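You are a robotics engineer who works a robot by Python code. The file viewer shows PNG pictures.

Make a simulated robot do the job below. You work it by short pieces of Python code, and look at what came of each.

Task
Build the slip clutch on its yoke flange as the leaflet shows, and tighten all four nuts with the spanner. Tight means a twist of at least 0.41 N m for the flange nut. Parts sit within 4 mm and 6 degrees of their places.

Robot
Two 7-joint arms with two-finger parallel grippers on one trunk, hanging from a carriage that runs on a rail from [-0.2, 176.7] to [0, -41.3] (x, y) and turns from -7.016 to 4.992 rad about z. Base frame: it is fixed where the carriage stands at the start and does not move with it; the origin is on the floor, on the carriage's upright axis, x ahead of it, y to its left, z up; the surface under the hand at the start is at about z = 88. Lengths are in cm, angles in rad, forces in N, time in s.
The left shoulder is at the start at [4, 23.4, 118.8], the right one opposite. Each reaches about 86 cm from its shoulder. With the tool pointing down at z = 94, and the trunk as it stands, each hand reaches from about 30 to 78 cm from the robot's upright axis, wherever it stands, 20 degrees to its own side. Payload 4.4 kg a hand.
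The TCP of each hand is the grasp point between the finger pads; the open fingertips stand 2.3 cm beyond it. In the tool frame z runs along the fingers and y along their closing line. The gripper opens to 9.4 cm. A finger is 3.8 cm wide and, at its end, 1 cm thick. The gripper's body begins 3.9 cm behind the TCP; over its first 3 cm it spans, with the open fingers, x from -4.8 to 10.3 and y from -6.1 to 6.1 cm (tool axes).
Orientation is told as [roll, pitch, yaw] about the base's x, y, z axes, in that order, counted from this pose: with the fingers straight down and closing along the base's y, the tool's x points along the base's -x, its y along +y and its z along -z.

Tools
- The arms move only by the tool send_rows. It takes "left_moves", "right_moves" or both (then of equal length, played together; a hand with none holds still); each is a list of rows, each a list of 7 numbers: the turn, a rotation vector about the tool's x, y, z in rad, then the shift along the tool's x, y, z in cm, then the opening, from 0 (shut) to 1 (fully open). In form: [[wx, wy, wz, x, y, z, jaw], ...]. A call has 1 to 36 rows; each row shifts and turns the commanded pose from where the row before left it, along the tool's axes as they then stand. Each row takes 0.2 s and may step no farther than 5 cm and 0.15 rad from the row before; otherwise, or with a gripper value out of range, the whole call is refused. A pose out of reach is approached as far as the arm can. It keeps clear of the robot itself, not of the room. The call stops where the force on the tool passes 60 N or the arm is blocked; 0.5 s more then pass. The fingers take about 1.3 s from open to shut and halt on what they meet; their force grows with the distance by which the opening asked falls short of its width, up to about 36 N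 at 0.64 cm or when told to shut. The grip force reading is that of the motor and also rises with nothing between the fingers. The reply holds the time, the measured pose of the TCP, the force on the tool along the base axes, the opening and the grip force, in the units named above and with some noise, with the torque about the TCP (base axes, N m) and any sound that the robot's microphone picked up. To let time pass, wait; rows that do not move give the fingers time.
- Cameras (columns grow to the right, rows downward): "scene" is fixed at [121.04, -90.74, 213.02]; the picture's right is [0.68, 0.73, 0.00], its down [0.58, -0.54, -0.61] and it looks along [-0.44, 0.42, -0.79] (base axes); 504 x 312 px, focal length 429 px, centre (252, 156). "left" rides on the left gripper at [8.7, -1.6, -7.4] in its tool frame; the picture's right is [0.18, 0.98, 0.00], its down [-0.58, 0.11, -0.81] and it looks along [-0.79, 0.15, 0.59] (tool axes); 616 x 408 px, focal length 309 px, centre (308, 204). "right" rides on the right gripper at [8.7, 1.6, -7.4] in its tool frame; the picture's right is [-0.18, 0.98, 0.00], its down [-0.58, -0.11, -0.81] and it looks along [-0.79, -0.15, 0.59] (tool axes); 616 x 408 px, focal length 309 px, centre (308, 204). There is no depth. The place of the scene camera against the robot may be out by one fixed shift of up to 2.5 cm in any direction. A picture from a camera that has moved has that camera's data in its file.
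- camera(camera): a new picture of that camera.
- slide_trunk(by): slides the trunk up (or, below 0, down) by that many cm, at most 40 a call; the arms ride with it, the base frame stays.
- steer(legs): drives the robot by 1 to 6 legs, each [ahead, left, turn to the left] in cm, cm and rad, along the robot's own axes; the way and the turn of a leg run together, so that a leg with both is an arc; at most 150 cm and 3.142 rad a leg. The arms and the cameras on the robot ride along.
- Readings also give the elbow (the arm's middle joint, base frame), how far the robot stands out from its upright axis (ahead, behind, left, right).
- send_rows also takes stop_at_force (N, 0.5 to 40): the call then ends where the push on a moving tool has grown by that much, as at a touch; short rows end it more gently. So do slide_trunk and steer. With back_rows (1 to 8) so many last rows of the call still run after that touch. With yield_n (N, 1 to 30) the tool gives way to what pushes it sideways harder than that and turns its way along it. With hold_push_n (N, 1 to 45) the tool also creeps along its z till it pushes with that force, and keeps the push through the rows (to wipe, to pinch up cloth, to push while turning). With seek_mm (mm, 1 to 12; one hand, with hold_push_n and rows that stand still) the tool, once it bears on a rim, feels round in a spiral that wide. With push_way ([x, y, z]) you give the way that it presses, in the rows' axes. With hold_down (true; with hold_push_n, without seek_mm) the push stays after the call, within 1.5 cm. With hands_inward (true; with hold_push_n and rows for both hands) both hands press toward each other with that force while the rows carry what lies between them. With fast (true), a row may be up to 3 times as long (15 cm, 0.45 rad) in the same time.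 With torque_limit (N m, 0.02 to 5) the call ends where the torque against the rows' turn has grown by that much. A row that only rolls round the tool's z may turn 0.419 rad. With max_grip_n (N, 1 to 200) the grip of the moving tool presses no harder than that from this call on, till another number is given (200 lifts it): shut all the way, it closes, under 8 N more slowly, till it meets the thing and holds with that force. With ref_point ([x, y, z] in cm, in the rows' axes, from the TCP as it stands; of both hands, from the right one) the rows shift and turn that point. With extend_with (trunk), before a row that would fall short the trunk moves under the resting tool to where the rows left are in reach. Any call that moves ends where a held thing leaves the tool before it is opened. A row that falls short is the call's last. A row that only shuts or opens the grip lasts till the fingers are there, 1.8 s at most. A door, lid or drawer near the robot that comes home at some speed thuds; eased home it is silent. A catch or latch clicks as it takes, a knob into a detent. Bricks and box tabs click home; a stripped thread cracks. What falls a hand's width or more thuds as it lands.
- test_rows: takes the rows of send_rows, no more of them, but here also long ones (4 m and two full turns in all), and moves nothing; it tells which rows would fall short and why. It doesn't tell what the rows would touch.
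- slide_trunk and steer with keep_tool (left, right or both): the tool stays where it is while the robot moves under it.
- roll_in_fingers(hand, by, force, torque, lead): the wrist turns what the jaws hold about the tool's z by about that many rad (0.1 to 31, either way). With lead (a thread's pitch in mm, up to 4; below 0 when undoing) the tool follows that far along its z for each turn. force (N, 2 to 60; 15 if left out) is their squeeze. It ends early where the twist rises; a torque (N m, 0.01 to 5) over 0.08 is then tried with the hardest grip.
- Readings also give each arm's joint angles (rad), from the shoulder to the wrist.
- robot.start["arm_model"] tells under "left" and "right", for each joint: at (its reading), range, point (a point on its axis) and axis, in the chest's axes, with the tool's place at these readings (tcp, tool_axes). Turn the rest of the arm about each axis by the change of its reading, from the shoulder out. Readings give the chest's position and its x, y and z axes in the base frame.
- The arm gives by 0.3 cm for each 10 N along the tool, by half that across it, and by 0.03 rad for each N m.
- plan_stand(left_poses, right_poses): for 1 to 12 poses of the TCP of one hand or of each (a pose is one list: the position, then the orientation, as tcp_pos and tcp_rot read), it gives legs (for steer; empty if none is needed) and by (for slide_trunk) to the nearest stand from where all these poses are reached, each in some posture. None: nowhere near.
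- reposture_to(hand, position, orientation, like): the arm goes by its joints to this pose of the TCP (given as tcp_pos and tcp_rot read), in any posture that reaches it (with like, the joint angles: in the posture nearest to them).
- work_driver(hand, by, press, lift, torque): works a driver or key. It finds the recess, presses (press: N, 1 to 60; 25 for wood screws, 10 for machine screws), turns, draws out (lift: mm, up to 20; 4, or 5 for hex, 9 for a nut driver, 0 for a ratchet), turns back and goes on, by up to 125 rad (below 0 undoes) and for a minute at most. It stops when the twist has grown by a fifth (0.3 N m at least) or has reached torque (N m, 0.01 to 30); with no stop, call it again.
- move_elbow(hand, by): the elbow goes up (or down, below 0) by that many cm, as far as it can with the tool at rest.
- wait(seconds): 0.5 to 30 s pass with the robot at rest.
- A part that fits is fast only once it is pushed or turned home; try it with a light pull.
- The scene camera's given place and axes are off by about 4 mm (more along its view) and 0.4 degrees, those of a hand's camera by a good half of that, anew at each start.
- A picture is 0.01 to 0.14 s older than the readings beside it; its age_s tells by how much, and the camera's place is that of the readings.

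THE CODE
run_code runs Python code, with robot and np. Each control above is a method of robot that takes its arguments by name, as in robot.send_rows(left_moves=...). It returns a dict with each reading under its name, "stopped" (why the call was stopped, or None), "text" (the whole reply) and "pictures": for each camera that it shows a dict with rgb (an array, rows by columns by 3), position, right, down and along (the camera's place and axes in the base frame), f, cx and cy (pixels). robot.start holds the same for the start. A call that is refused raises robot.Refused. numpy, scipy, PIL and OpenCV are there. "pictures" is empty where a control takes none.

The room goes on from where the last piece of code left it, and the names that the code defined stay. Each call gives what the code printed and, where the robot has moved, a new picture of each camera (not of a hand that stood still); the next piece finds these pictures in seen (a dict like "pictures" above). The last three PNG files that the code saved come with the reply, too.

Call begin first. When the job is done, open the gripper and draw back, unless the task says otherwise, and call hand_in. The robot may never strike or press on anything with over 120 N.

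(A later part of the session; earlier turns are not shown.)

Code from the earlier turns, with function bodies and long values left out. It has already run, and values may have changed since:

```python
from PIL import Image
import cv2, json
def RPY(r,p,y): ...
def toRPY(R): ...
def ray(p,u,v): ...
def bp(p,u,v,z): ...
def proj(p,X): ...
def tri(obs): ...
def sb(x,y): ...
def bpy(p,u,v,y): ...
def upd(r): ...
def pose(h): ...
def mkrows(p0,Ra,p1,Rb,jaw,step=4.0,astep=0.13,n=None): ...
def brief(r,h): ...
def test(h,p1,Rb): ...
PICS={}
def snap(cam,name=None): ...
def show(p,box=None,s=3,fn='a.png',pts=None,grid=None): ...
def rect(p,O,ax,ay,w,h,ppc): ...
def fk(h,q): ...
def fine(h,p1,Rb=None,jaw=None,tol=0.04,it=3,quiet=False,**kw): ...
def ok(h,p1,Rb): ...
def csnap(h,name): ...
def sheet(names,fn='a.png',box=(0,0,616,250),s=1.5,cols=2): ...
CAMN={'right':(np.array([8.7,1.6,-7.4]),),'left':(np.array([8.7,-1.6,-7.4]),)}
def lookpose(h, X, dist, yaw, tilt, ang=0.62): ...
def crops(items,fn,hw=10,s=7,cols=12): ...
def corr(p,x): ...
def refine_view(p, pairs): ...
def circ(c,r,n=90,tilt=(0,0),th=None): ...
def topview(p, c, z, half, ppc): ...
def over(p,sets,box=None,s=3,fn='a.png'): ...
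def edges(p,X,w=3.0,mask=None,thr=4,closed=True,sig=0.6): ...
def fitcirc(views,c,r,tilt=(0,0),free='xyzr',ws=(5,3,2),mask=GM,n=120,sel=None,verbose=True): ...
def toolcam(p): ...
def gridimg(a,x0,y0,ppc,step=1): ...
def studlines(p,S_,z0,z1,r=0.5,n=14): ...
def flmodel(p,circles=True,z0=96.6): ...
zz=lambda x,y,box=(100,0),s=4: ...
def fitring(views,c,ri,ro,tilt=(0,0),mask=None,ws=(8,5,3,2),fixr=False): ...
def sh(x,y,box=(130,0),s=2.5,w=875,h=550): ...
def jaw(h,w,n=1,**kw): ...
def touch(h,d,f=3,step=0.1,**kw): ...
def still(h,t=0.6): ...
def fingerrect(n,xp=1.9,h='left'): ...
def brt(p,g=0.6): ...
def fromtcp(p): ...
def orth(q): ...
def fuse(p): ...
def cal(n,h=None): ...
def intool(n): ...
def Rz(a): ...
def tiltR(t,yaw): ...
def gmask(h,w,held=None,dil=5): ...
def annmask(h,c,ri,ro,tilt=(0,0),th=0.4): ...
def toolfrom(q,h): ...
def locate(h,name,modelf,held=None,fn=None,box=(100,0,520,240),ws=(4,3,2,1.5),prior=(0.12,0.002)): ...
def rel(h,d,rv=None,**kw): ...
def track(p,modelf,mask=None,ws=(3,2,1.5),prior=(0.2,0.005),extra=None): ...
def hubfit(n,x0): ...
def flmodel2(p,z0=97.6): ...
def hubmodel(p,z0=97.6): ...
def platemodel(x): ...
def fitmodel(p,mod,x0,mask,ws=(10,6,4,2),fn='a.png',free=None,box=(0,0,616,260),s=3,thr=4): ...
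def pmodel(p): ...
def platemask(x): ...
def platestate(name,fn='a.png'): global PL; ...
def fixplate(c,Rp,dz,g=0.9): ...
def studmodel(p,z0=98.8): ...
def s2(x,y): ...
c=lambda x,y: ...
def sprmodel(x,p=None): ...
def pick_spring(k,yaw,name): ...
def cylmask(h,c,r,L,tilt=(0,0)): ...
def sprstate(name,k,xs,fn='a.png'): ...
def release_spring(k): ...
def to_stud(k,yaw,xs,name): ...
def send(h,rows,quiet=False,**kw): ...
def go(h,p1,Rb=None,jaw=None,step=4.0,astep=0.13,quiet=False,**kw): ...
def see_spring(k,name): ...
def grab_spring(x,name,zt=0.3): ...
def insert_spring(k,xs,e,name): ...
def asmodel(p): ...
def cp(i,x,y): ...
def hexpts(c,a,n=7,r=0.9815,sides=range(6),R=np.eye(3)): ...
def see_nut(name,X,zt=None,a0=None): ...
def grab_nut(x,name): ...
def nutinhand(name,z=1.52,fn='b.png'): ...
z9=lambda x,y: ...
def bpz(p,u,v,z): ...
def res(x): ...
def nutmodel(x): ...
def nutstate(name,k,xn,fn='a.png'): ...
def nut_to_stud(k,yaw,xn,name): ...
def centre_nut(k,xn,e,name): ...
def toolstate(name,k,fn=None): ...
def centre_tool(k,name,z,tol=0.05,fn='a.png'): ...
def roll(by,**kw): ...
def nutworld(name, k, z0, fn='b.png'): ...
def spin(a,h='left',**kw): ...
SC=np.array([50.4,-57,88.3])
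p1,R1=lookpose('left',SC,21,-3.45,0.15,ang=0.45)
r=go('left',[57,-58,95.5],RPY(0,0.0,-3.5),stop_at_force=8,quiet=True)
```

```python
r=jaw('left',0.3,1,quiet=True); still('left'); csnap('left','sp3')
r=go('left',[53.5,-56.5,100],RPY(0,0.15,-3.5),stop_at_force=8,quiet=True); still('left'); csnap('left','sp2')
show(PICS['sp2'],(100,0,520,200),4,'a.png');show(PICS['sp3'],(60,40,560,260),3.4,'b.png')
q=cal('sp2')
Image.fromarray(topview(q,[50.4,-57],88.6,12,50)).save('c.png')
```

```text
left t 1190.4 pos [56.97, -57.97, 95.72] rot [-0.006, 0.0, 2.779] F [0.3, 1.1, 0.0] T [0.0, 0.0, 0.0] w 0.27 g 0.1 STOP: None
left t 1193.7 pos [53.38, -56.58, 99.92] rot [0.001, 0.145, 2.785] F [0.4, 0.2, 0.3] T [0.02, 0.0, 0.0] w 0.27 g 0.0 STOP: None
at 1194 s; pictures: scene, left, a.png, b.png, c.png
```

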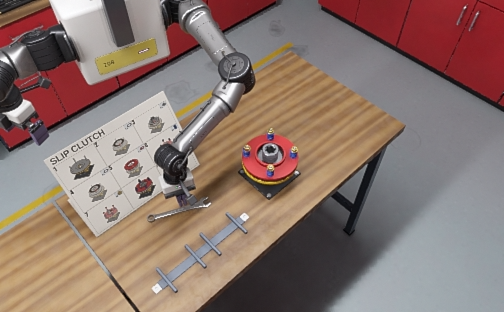

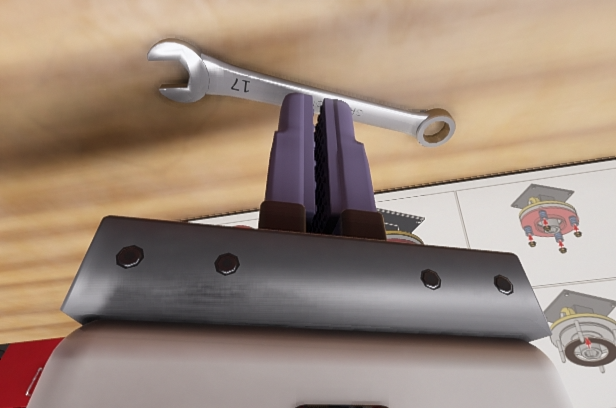

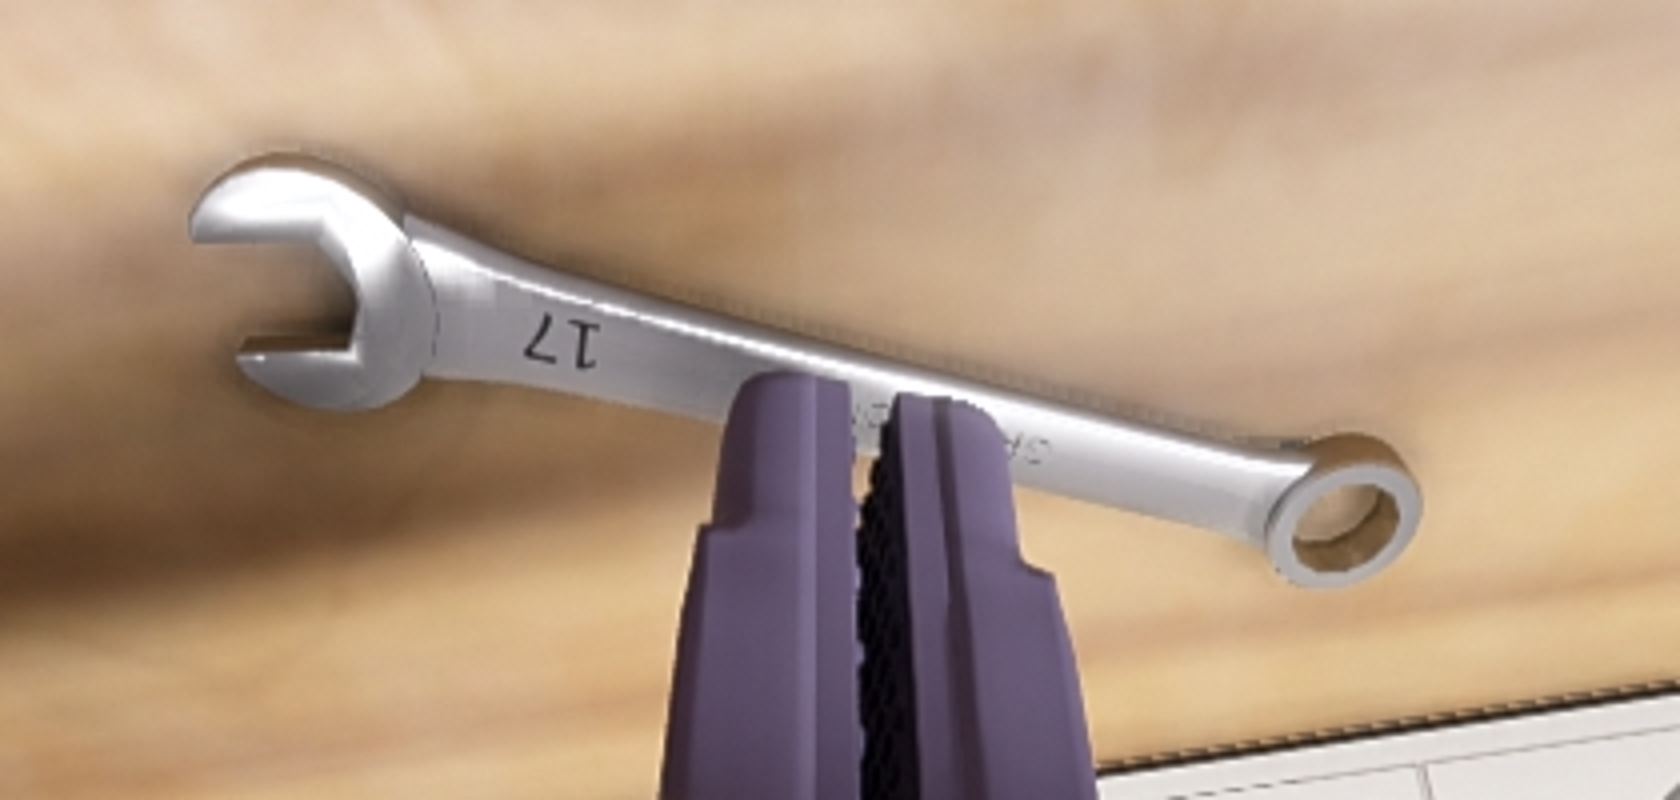

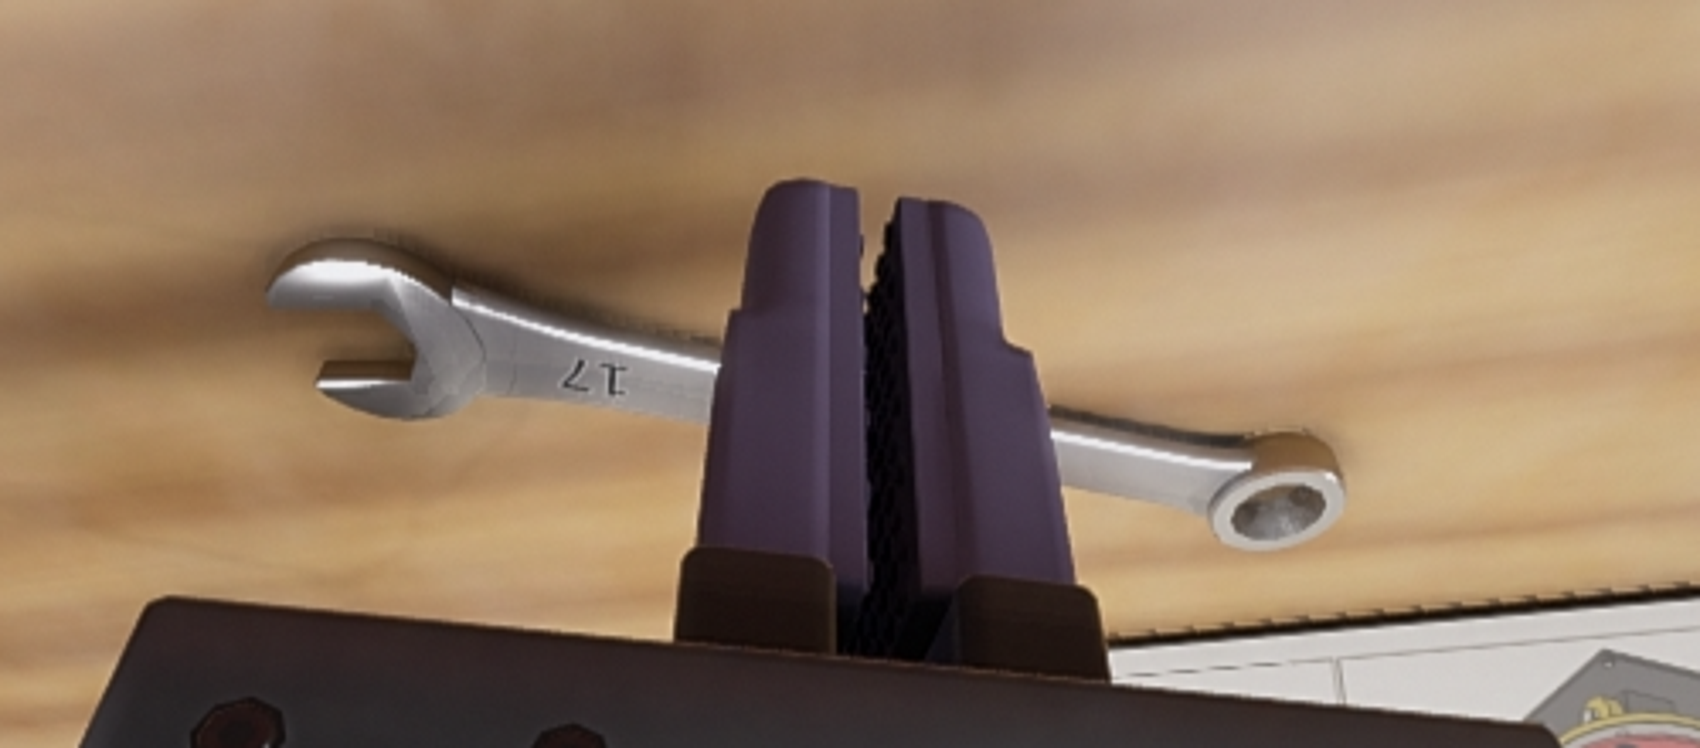

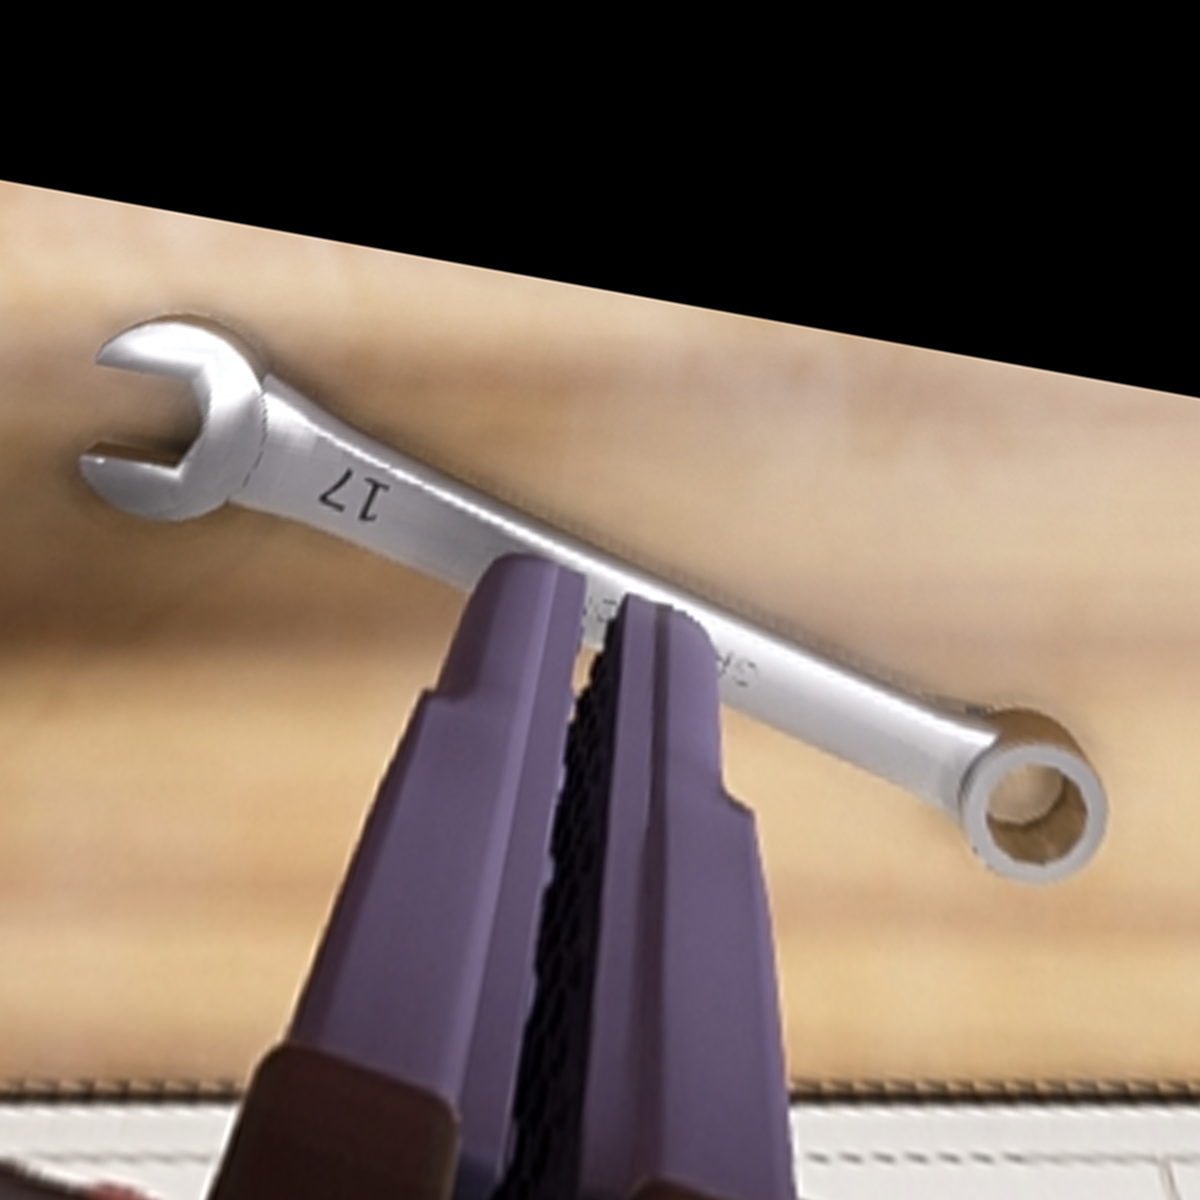

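```python
J0=np.array([54.0,-48.1,88.65])
R=RPY(0,0,-3.5)
for nm,xt in (('sp4',(2.8,-2.0)),('sp5',(-3.0,-4.2))):
    T=J0-R@np.array([xt[0],xt[1],0]); T[2]=93.3
    r=go('left',T,R,step=2,stop_at_force=6,quiet=True); still('left'); csnap('left',nm)
    u,v=proj(cal(nm),J0).astype(int); print(u,v)
    show(PICS[nm],(u-70,v-55,u+90,v+55),9,'a.png' if nm=='sp4' else 'b.png'); print((u-70,v-55))
```

```text
left t 1198.9 pos [50.7, -48.97, 93.28] rot [0.001, 0.003, 2.785] F [0.1, 0.4, -0.3] T [0.05, 0.03, -0.02] w 0.27 g 0.0 STOP: None
270 34
(np.int64(200), np.int64(-21))
left t 1202.3 pos [55.29, -52.99, 93.38] rot [0.0, 0.003, 2.778] F [0.2, 0.0, -0.1] T [-0.02, -0.02, -0.02] w 0.27 g 0.1 STOP: None
221 135
(np.int64(151), np.int64(80))
at 1202 s; pictures: scene, left, a.png, b.png
```

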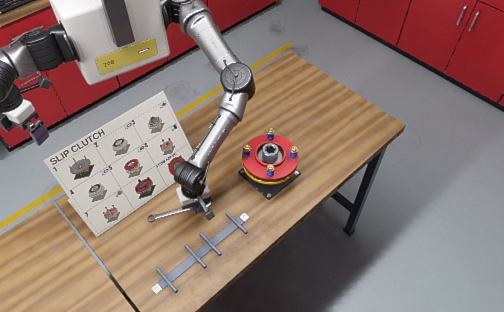

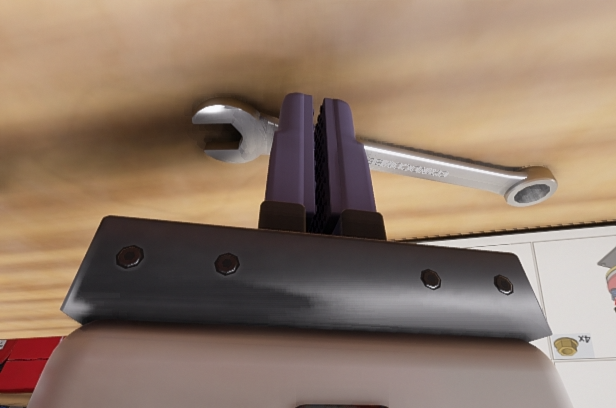

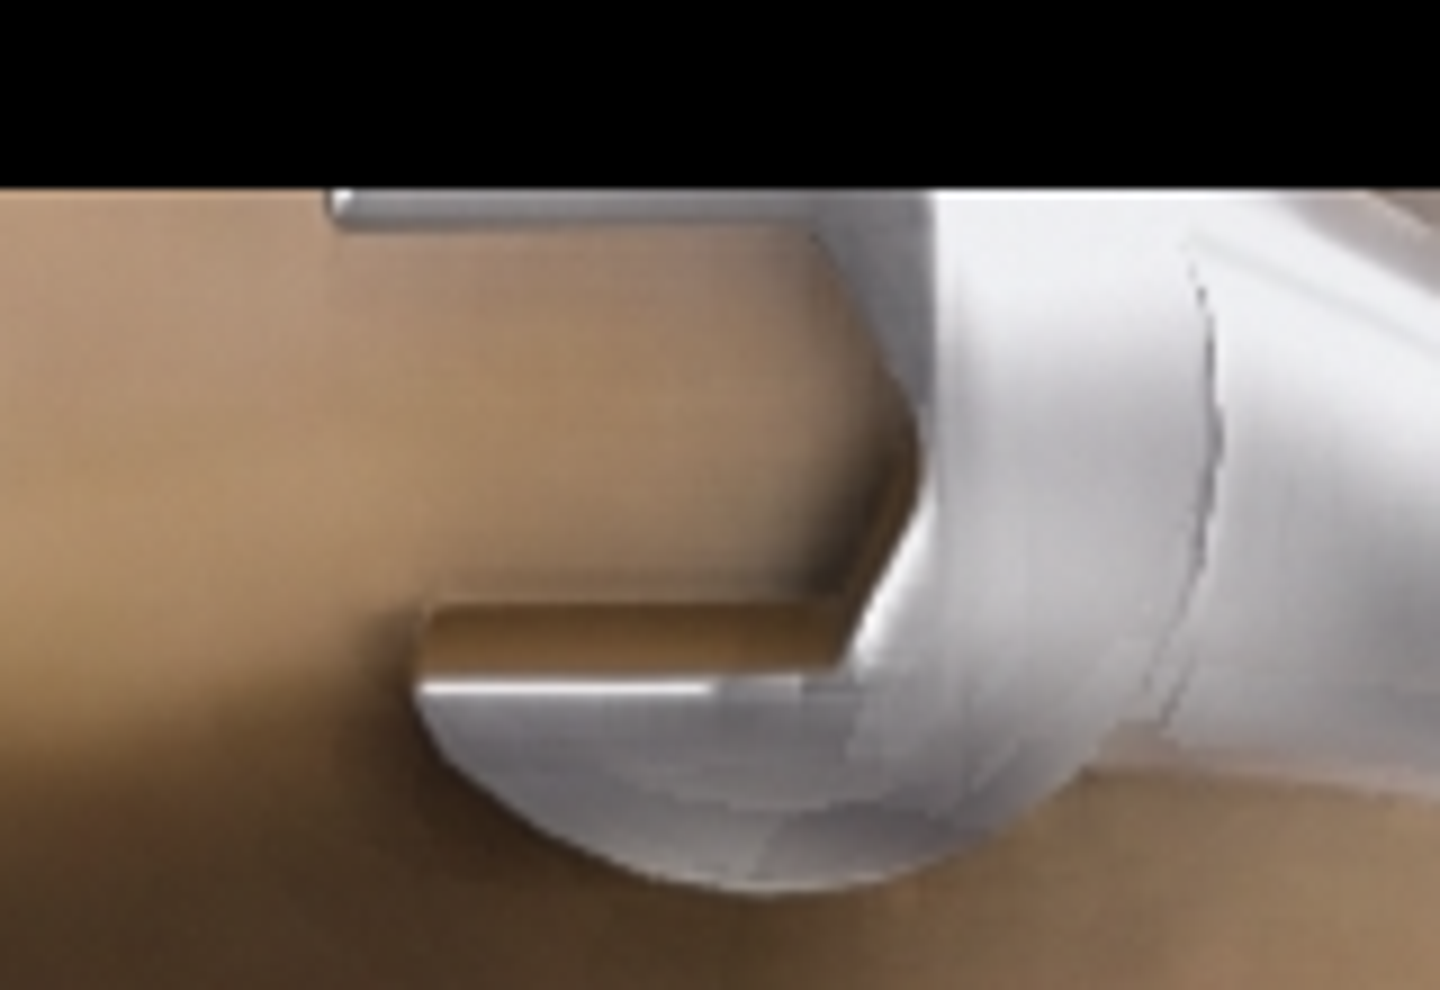

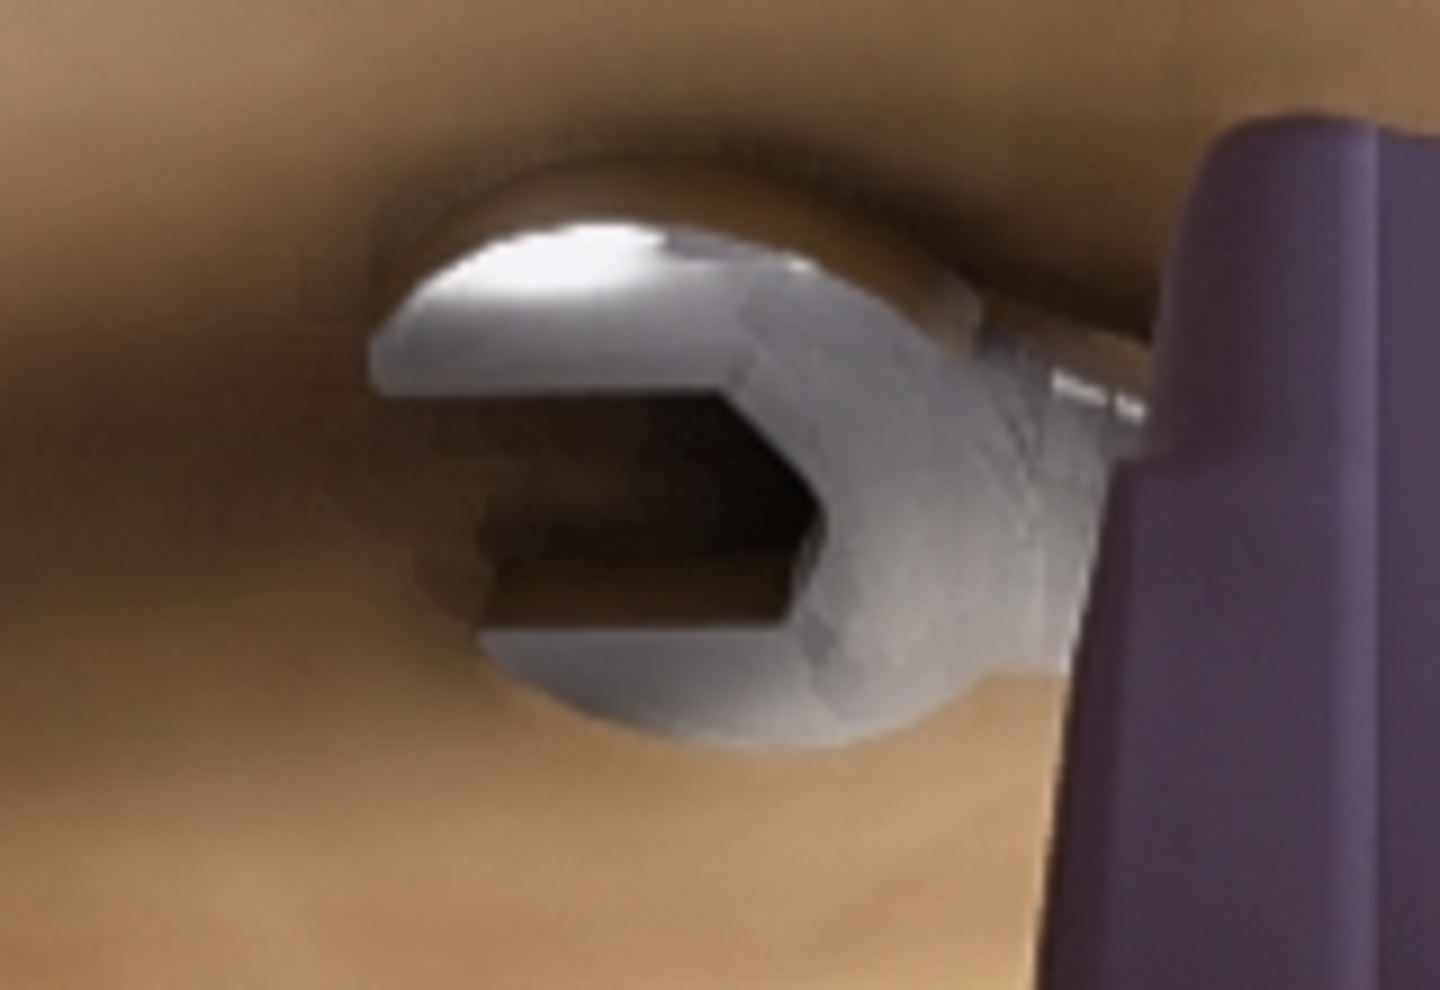

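```python
def px(o,s,x,y): return (o[0]+x/s-.5,o[1]+y/s-.5)
DD={'sp4':((200,-21),9,dict(A=(338,230),B=(815,222),C=(928,450),D=(842,668),E=(417,680),Eb=(432,605),Db=(840,598))),
'sp5':((151,80),9,dict(A=(378,394),B=(722,389),C=(826,512),D=(790,622),E=(478,630),Eb=(500,560),Db=(795,555))),
'sp2':((100,0),4,dict(A=(192,242),B=(318,241),C=(359,292),D=(351,349),E=(237,353),R=(1346,526))),
'sp3':((60,40),3.4,dict(A=(270,306),B=(381,309),C=(415,345),D=(411,379),E=(316,382),R=(1279,510))),
'sp1':((100,0),4,dict(R=(1336,338)))}
SPP={}
for key in ['A','B','C','D','E','Eb','Db','R']:
    obs=[(cal(n),*px(o,s,*d[key])) for n,(o,s,d) in DD.items() if key in d]
    X,res_=tri(obs);SPP[key]=X;print(key,X.round(3),np.round(res_,1).tolist())
for n,(o,s,d) in DD.items():
    if 'A' not in d: continue
    Pq={k:bpz(cal(n),*px(o,s,*d[k]),88.75) for k in 'ABCDE'}
    a1=np.degrees(np.arctan2(*(Pq['A']-Pq['B'])[1::-1]));a2=np.degrees(np.arctan2(*(Pq['E']-Pq['D'])[1::-1]))
    print(n,'dirs %.1f %.1f'%(a1,a2),'gap %.3f %.3f'%(np.linalg.norm(Pq['B']-Pq['D']),np.linalg.norm(Pq['A']-Pq['E'])),'len %.2f'%np.linalg.norm(Pq['A']-Pq['B']),'apex',Pq['C'].round(2),'BDmid',((Pq['B']+Pq['D'])/2).round(2))
```

```text
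A [ 55.349 -47.229  89.061] [[-1.6, 1.5], [0.3, -0.3], [0.9, -1.4], [-0.3, 0.8]]
B [ 55.005 -49.094  89.042] [[-0.7, 2.8], [1.0, 0.1], [0.6, -1.3], [-1.3, -0.1]]
C [ 54.185 -49.387  89.167] [[-0.8, 1.6], [0.6, -0.0], [0.2, -1.0], [-0.4, 0.2]]
D [ 53.309 -48.822  89.06 ] [[-1.1, 1.3], [0.4, 0.2], [0.4, -1.2], [-0.1, 0.2]]
E [ 53.562 -46.961  89.036] [[-0.8, 1.4], [0.4, 0.2], [0.6, -0.9], [-0.5, -0.1]]
Eb [ 53.719 -47.063  88.603] [[-0.0, -0.0], [0.0, 0.0]]
Db [ 53.49  -48.869  88.685] [[-0.4, -0.3], [0.3, 0.2]]
R [ 46.8   -65.48   89.417] [[1.2, -0.3], [-0.6, 0.0], [-0.6, 0.2]]
sp4 dirs 81.0 81.8 gap 1.805 1.830 len 1.91 apex [ 54.05 -49.39  88.75] BDmid [ 54.09 -48.97  88.75]
sp5 dirs 80.7 81.6 gap 1.767 1.797 len 1.93 apex [ 53.85 -49.18  88.75] BDmid [ 53.93 -48.79  88.75]
sp2 dirs 79.8 81.3 gap 1.752 1.802 len 1.96 apex [ 53.98 -49.17  88.75] BDmid [ 53.98 -48.76  88.75]
sp3 dirs 77.9 82.4 gap 1.739 1.889 len 1.98 apex [ 53.86 -49.13  88.75] BDmid [ 53.91 -48.78  88.75]
at 1202 s; pictures: none, as the robot has not moved
```

```python
JC=np.array([54.25,-48.42]);HA=np.radians(66.4);hd_=np.array([np.cos(HA),np.sin(HA)])
r=go('left',[56,-55,105],quiet=True)
r=spin(-4.66); print(r['left_joint angles'])
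G=JC-8.5*hd_
R=RPY(0,0,HA)
print(ok('left',np.r_[G,91],R))
r=go('left',[*G,100],R,jaw=4.0/9.4,quiet=True); still('left'); csnap('left','sg0'); print(r['left_joint angles'],r['left_elbow'])
r=go('left',[*G,93],R,step=1.5,stop_at_force=6,quiet=True); still('left'); csnap('left','sg1'); print(r['left_joint angles'],r['left_elbow'])
show(PICS['sg0'],(180,0,460,250),4,'a.png')
q=intool('sg1'); t,R=pose('left'); zt=t[2]-89.0
Image.fromarray(rect(q,np.array([8,-4,zt]),np.array([0,1.,0]),np.array([-1.,0,0]),8,22,50)).save('b.png')
```

```text
[1.611, 0.059, -1.88, 1.206, 1.724, -1.304, 2.464]
True
left t 1211.3 pos [51.0, -55.77, 100.03] rot [-0.006, 0.001, 1.16] F [-0.6, -0.2, 0.3] T [0.02, -0.01, 0.01] w 3.97 g 0.1 STOP: None
[1.562, 0.058, -1.939, 1.36, 1.635, -1.206, 2.648] [45.23, -25.69, 127.35]
left t 1215.2 pos [50.83, -56.43, 92.94] rot [0.003, -0.001, 1.159] F [0.1, 0.3, 1.0] T [0.01, 0.04, -0.04] w 3.97 g 0.2 STOP: None
[1.433, 0.007, -1.97, 1.236, 1.569, -1.152, 2.613] [44.33, -27.27, 122.93]
at 1215 s; pictures: scene, left, a.png, b.png
```

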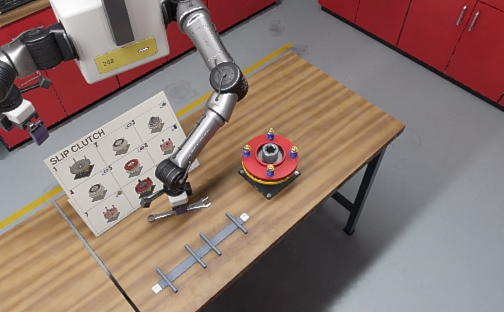

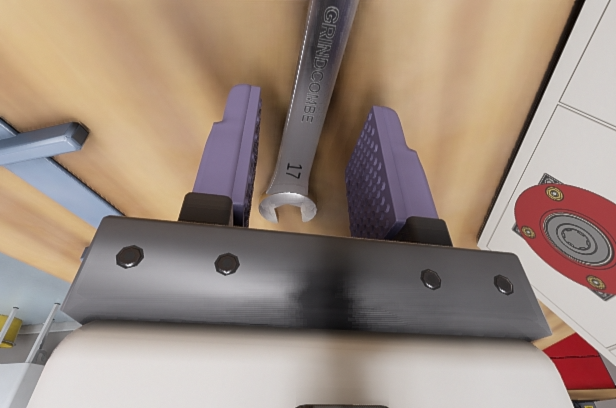

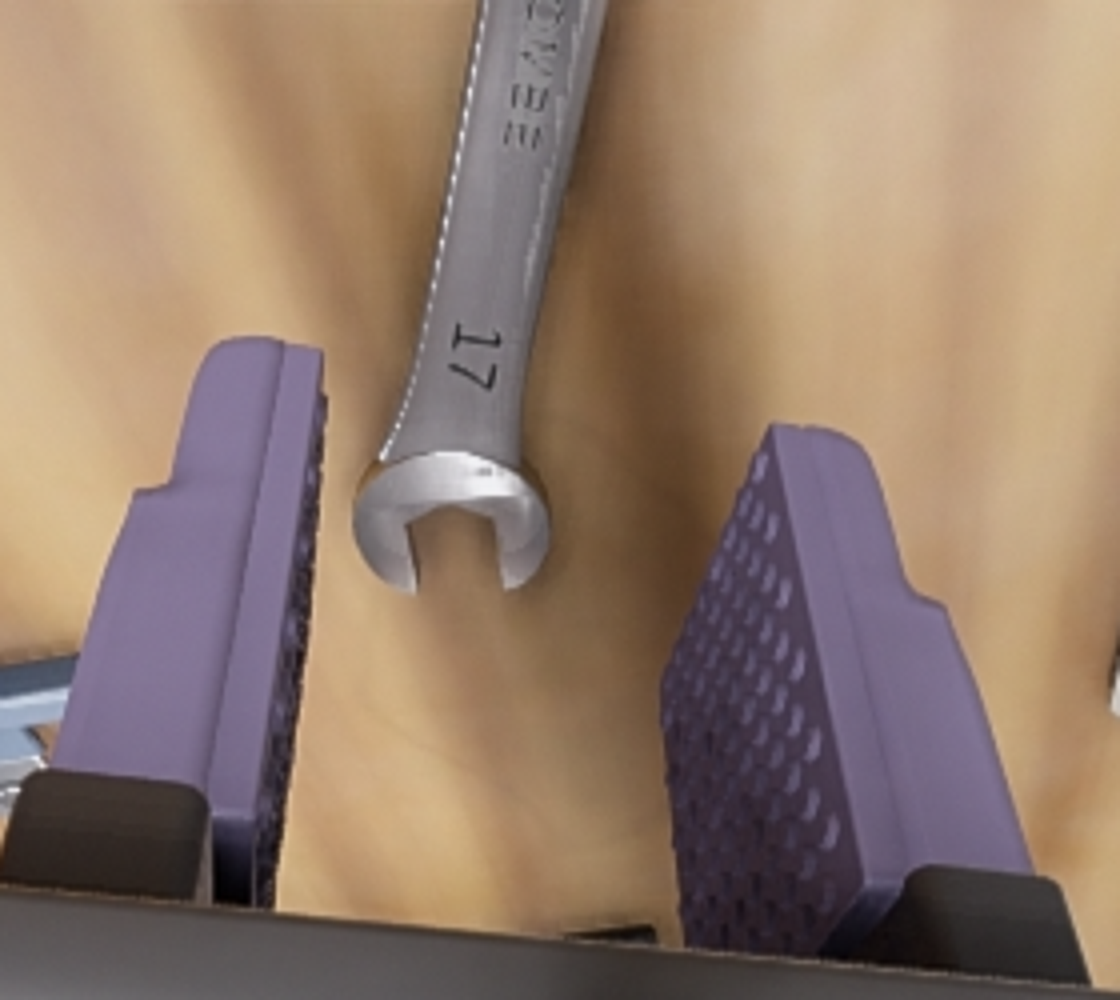

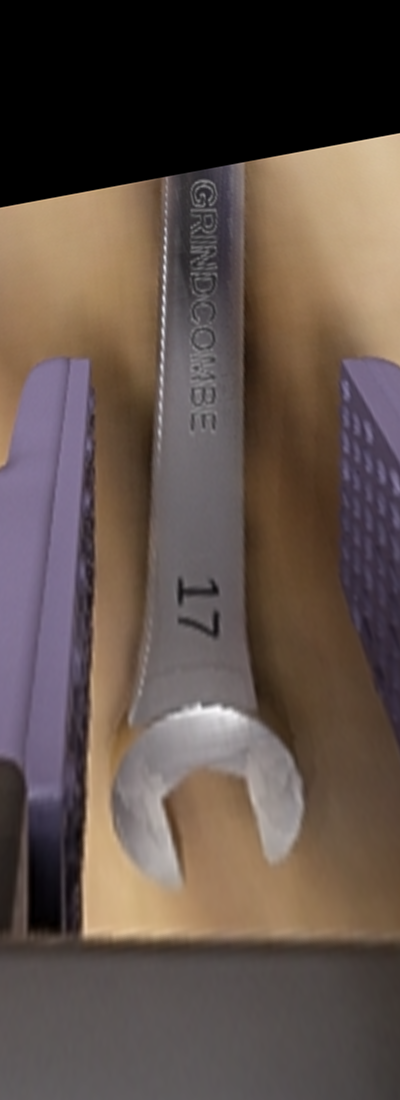

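```python
def spview(name,zt,fn,x0=6,L=18):
    q=intool(name); im=rect(q,np.array([x0,-4,zt]),np.array([0,1.,0]),np.array([-1.,0,0]),8,L,60)
    im=im.copy()
    for xx in range(int(x0),int(x0-L),-1): cv2.line(im,(0,int((x0-xx)*60)),(12 if xx else 60,int((x0-xx)*60)),(0,255,0),1)
    for v in range(0,im.shape[0],12): cv2.circle(im,(240,v),1,(0,255,0),-1)
    if fn: Image.fromarray(im).save(fn)
    return im
p,R=pose('left')
r=go('left',p+R@np.array([0.7,0.03,1.2]),R,step=0.6,quiet=True); still('left'); csnap('left','sg2')
z2=pose('left')[0][2]
r=touch('left',[0,0,-1.7],f=2.5,step=0.05)
still('left'); csnap('left','sg3'); z3=pose('left')[0][2]
Image.fromarray(np.hstack([spview('sg2',z2-89.0,None),spview('sg3',z3-89.0,None)])).save('a.png')
```

```text
left t 1216.7 pos [50.4, -57.0, 91.85] rot [0.003, -0.001, 1.159] F [-0.2, 0.2, -0.9] T [-0.02, 0.0, 0.02] w 3.97 g 0.0 STOP: None
left t 1224.2 pos [50.62, -57.12, 90.25] rot [0.003, -0.001, 1.159] F [0.0, 1.3, 0.0] T [0.02, -0.02, 0.0] w 3.97 g 0.0 STOP: stopped in row 34 (left hand): the force on the tool changed by as much as was asked; the commanded pose now lies on the row's line, as far along as the tool got
left t 1224.8 pos [50.62, -57.12, 90.26] rot [0.003, -0.001, 1.159] F [-0.7, -0.2, 1.0] T [0.02, 0.02, 0.01] w 3.97 g 0.2 STOP: None
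at 1225 s; pictures: scene, left, a.png
```

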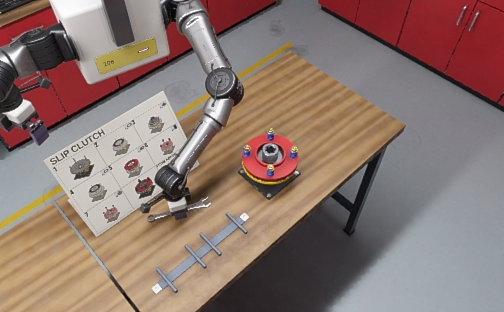

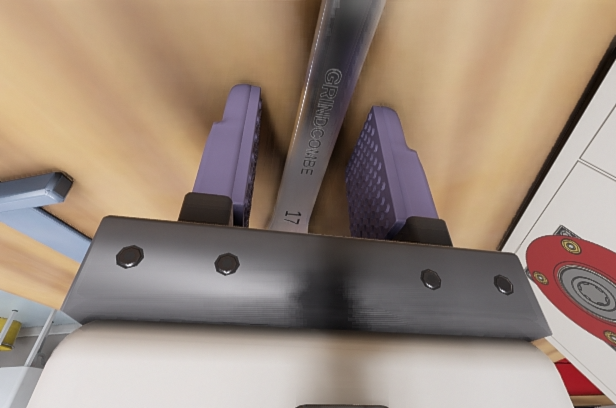

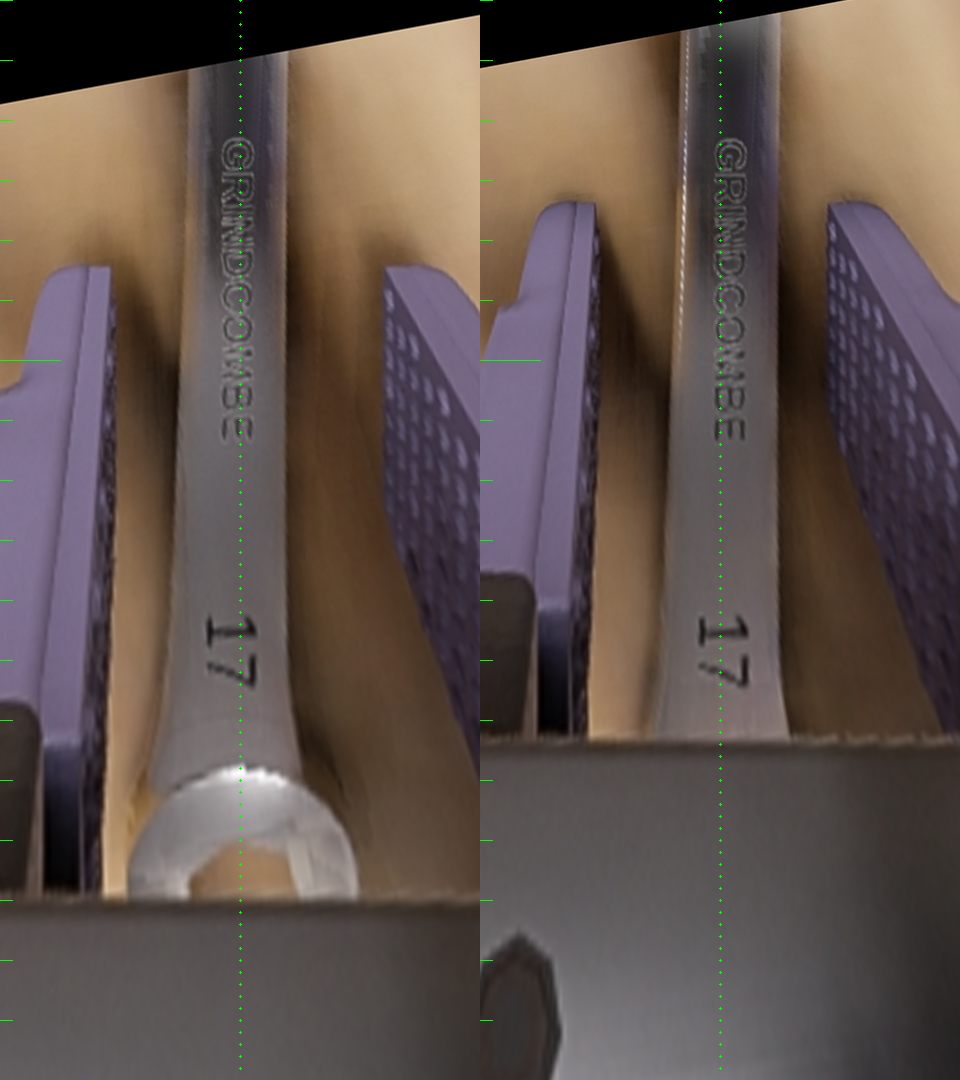

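```python
r=send('left',[[0,0,0.014,0,0.1,-0.06,2.6/9.4]]+[[0,0,0,0,0,0,2.6/9.4]]*3,quiet=True)
r=jaw('left',0,4,max_grip_n=200); still('left'); csnap('left','sg4'); GRIP_P,GRIP_R=pose('left')
r=rel('left',[0,0,3],step=0.6,quiet=True); still('left',1.0); csnap('left','sg5')
Image.fromarray(np.hstack([spview('sg3',1.26,None),spview('sg4',1.28,None),spview('sg5',1.28,None)])).save('a.png')
```

```text
left t 1227.3 pos [50.36, -56.92, 90.5] rot [0.004, -0.002, 1.147] F [-0.7, 0.3, -0.6] T [-0.04, 0.0, -0.04] w 1.71 g 35.6 STOP: None
left t 1227.9 pos [50.36, -56.92, 90.5] rot [0.004, -0.002, 1.147] F [0.2, 0.0, -0.1] T [-0.04, -0.01, 0.01] w 1.71 g 35.9 STOP: None
left t 1230.4 pos [50.4, -57.2, 93.26] rot [0.004, -0.002, 1.147] F [-0.6, 0.1, -1.9] T [-0.02, 0.0, -0.01] w 1.71 g 36.1 STOP: None
at 1230 s; pictures: scene, left, a.png
```

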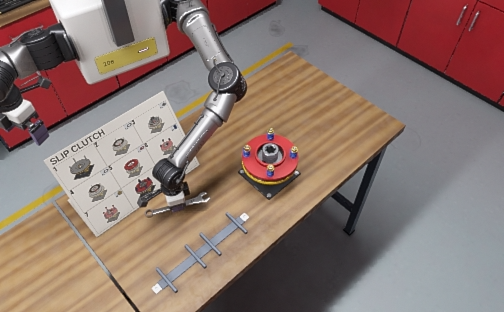

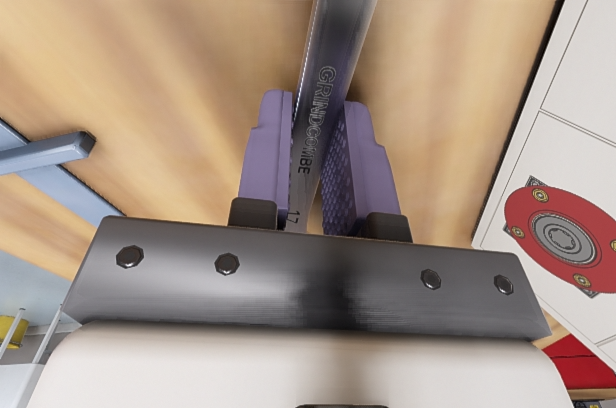

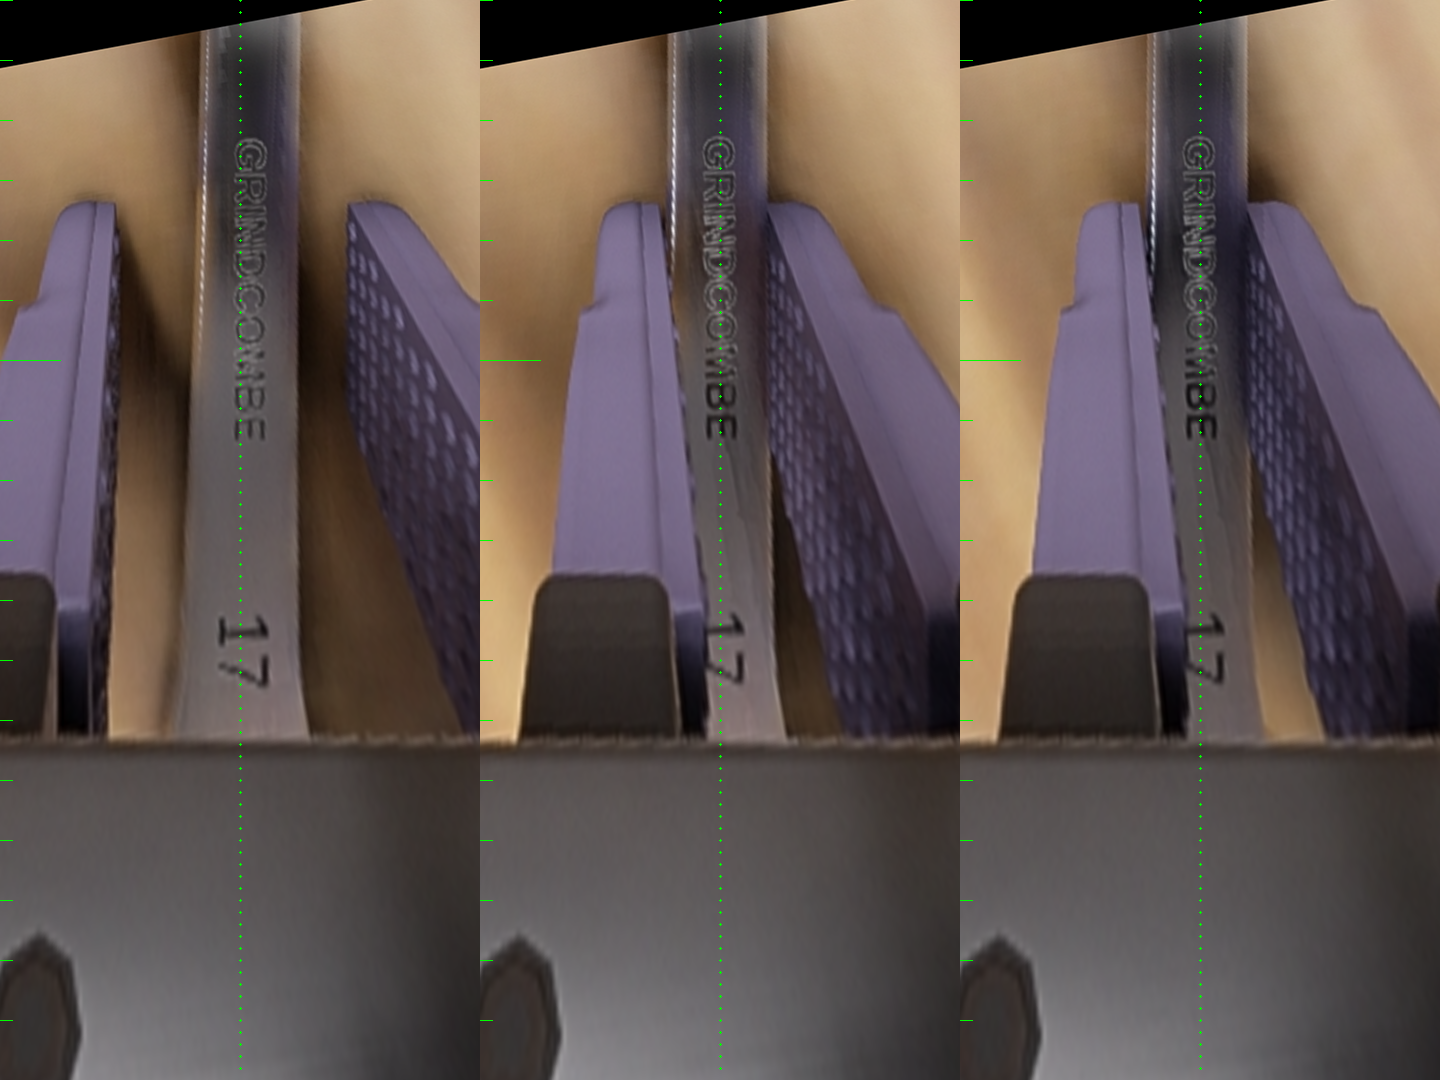

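```python
def jawmodel(x,gap=0.885):
    # x: cx,cy,z,angle(direction throat->tips) ; nut centre at c
    c=np.array([x[0],x[1],x[2]]);a=np.array([np.cos(x[3]),np.sin(x[3]),0]);b=np.array([-a[1],a[0],0]);out=[]
    g=x[4] if len(x)>4 else gap
    for sg in(1,-1):
        out.append((c+sg*g*b+np.linspace(-.4,1.2,14)[:,None]*a,False))
        P0=c+sg*g*b-0.55*a;P1=c-0.98*a
        out.append((P0+(P1-P0)*np.linspace(.15,.85,7)[:,None],False))
    return out
ims=[]
for nm in ['sp4','sp5','sg0','sg1']:
    q=cal(nm); x=fitmodel(q,jawmodel,[54.25,-48.42,89.05,np.radians(81.2),0.885],None,ws=(3,2,1.5),free=[0,1,3,4],fn=None,thr=2); print(nm,'dir',np.degrees(x[3]))
    im=topview(q,[54.2,-48.3],89.05,2.5,100).copy()
    for Pm,_ in jawmodel(x):
        for X in Pm: cv2.circle(im,(int((-48.3+2.5-X[1])*100),int((54.2+2.5-X[0])*100)),1,(0,255,0),-1)
    ims.append(im)
Image.fromarray(np.vstack([np.hstack(ims[:2]),np.hstack(ims[2:])])).save('a.png')
q=intool('sg1'); z1=PICS['sg1']['tcp'][2]-89.05
x=fitmodel(q,jawmodel,[-8.2,0.24,z1,np.pi-np.radians(14),0.885],None,ws=(3,2,1.5),free=[0,1,3],fn='b.png',box=(250,175,330,235),s=12,thr=2); print(180-np.degrees(x[3]))
```

```text
fit [ 54.289 -48.465  89.05    1.427   0.891] res 0.22 [14, 7, 11, 7]
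sp4 dir 81.7373108877616
fit [ 54.241 -48.384  89.05    1.413   0.876] res 0.09 [14, 7, 14, 7]
sp5 dir 80.98341232468638
fit [ 54.065 -48.584  89.05    1.402   0.688] res 0.15 [12, 0, 14, 7]
sg0 dir 80.35370409963294
fit [ 54.599 -48.557  89.05    1.284   0.576] res 0.14 [4, 3, 8, 6]
sg1 dir 73.54364053677149
fit [-8.207  0.189  3.89   2.889  0.885] res 0.25 [14, 7, 14, 7]
14.457381878487865
at 1230 s; pictures: a.png, b.png
```

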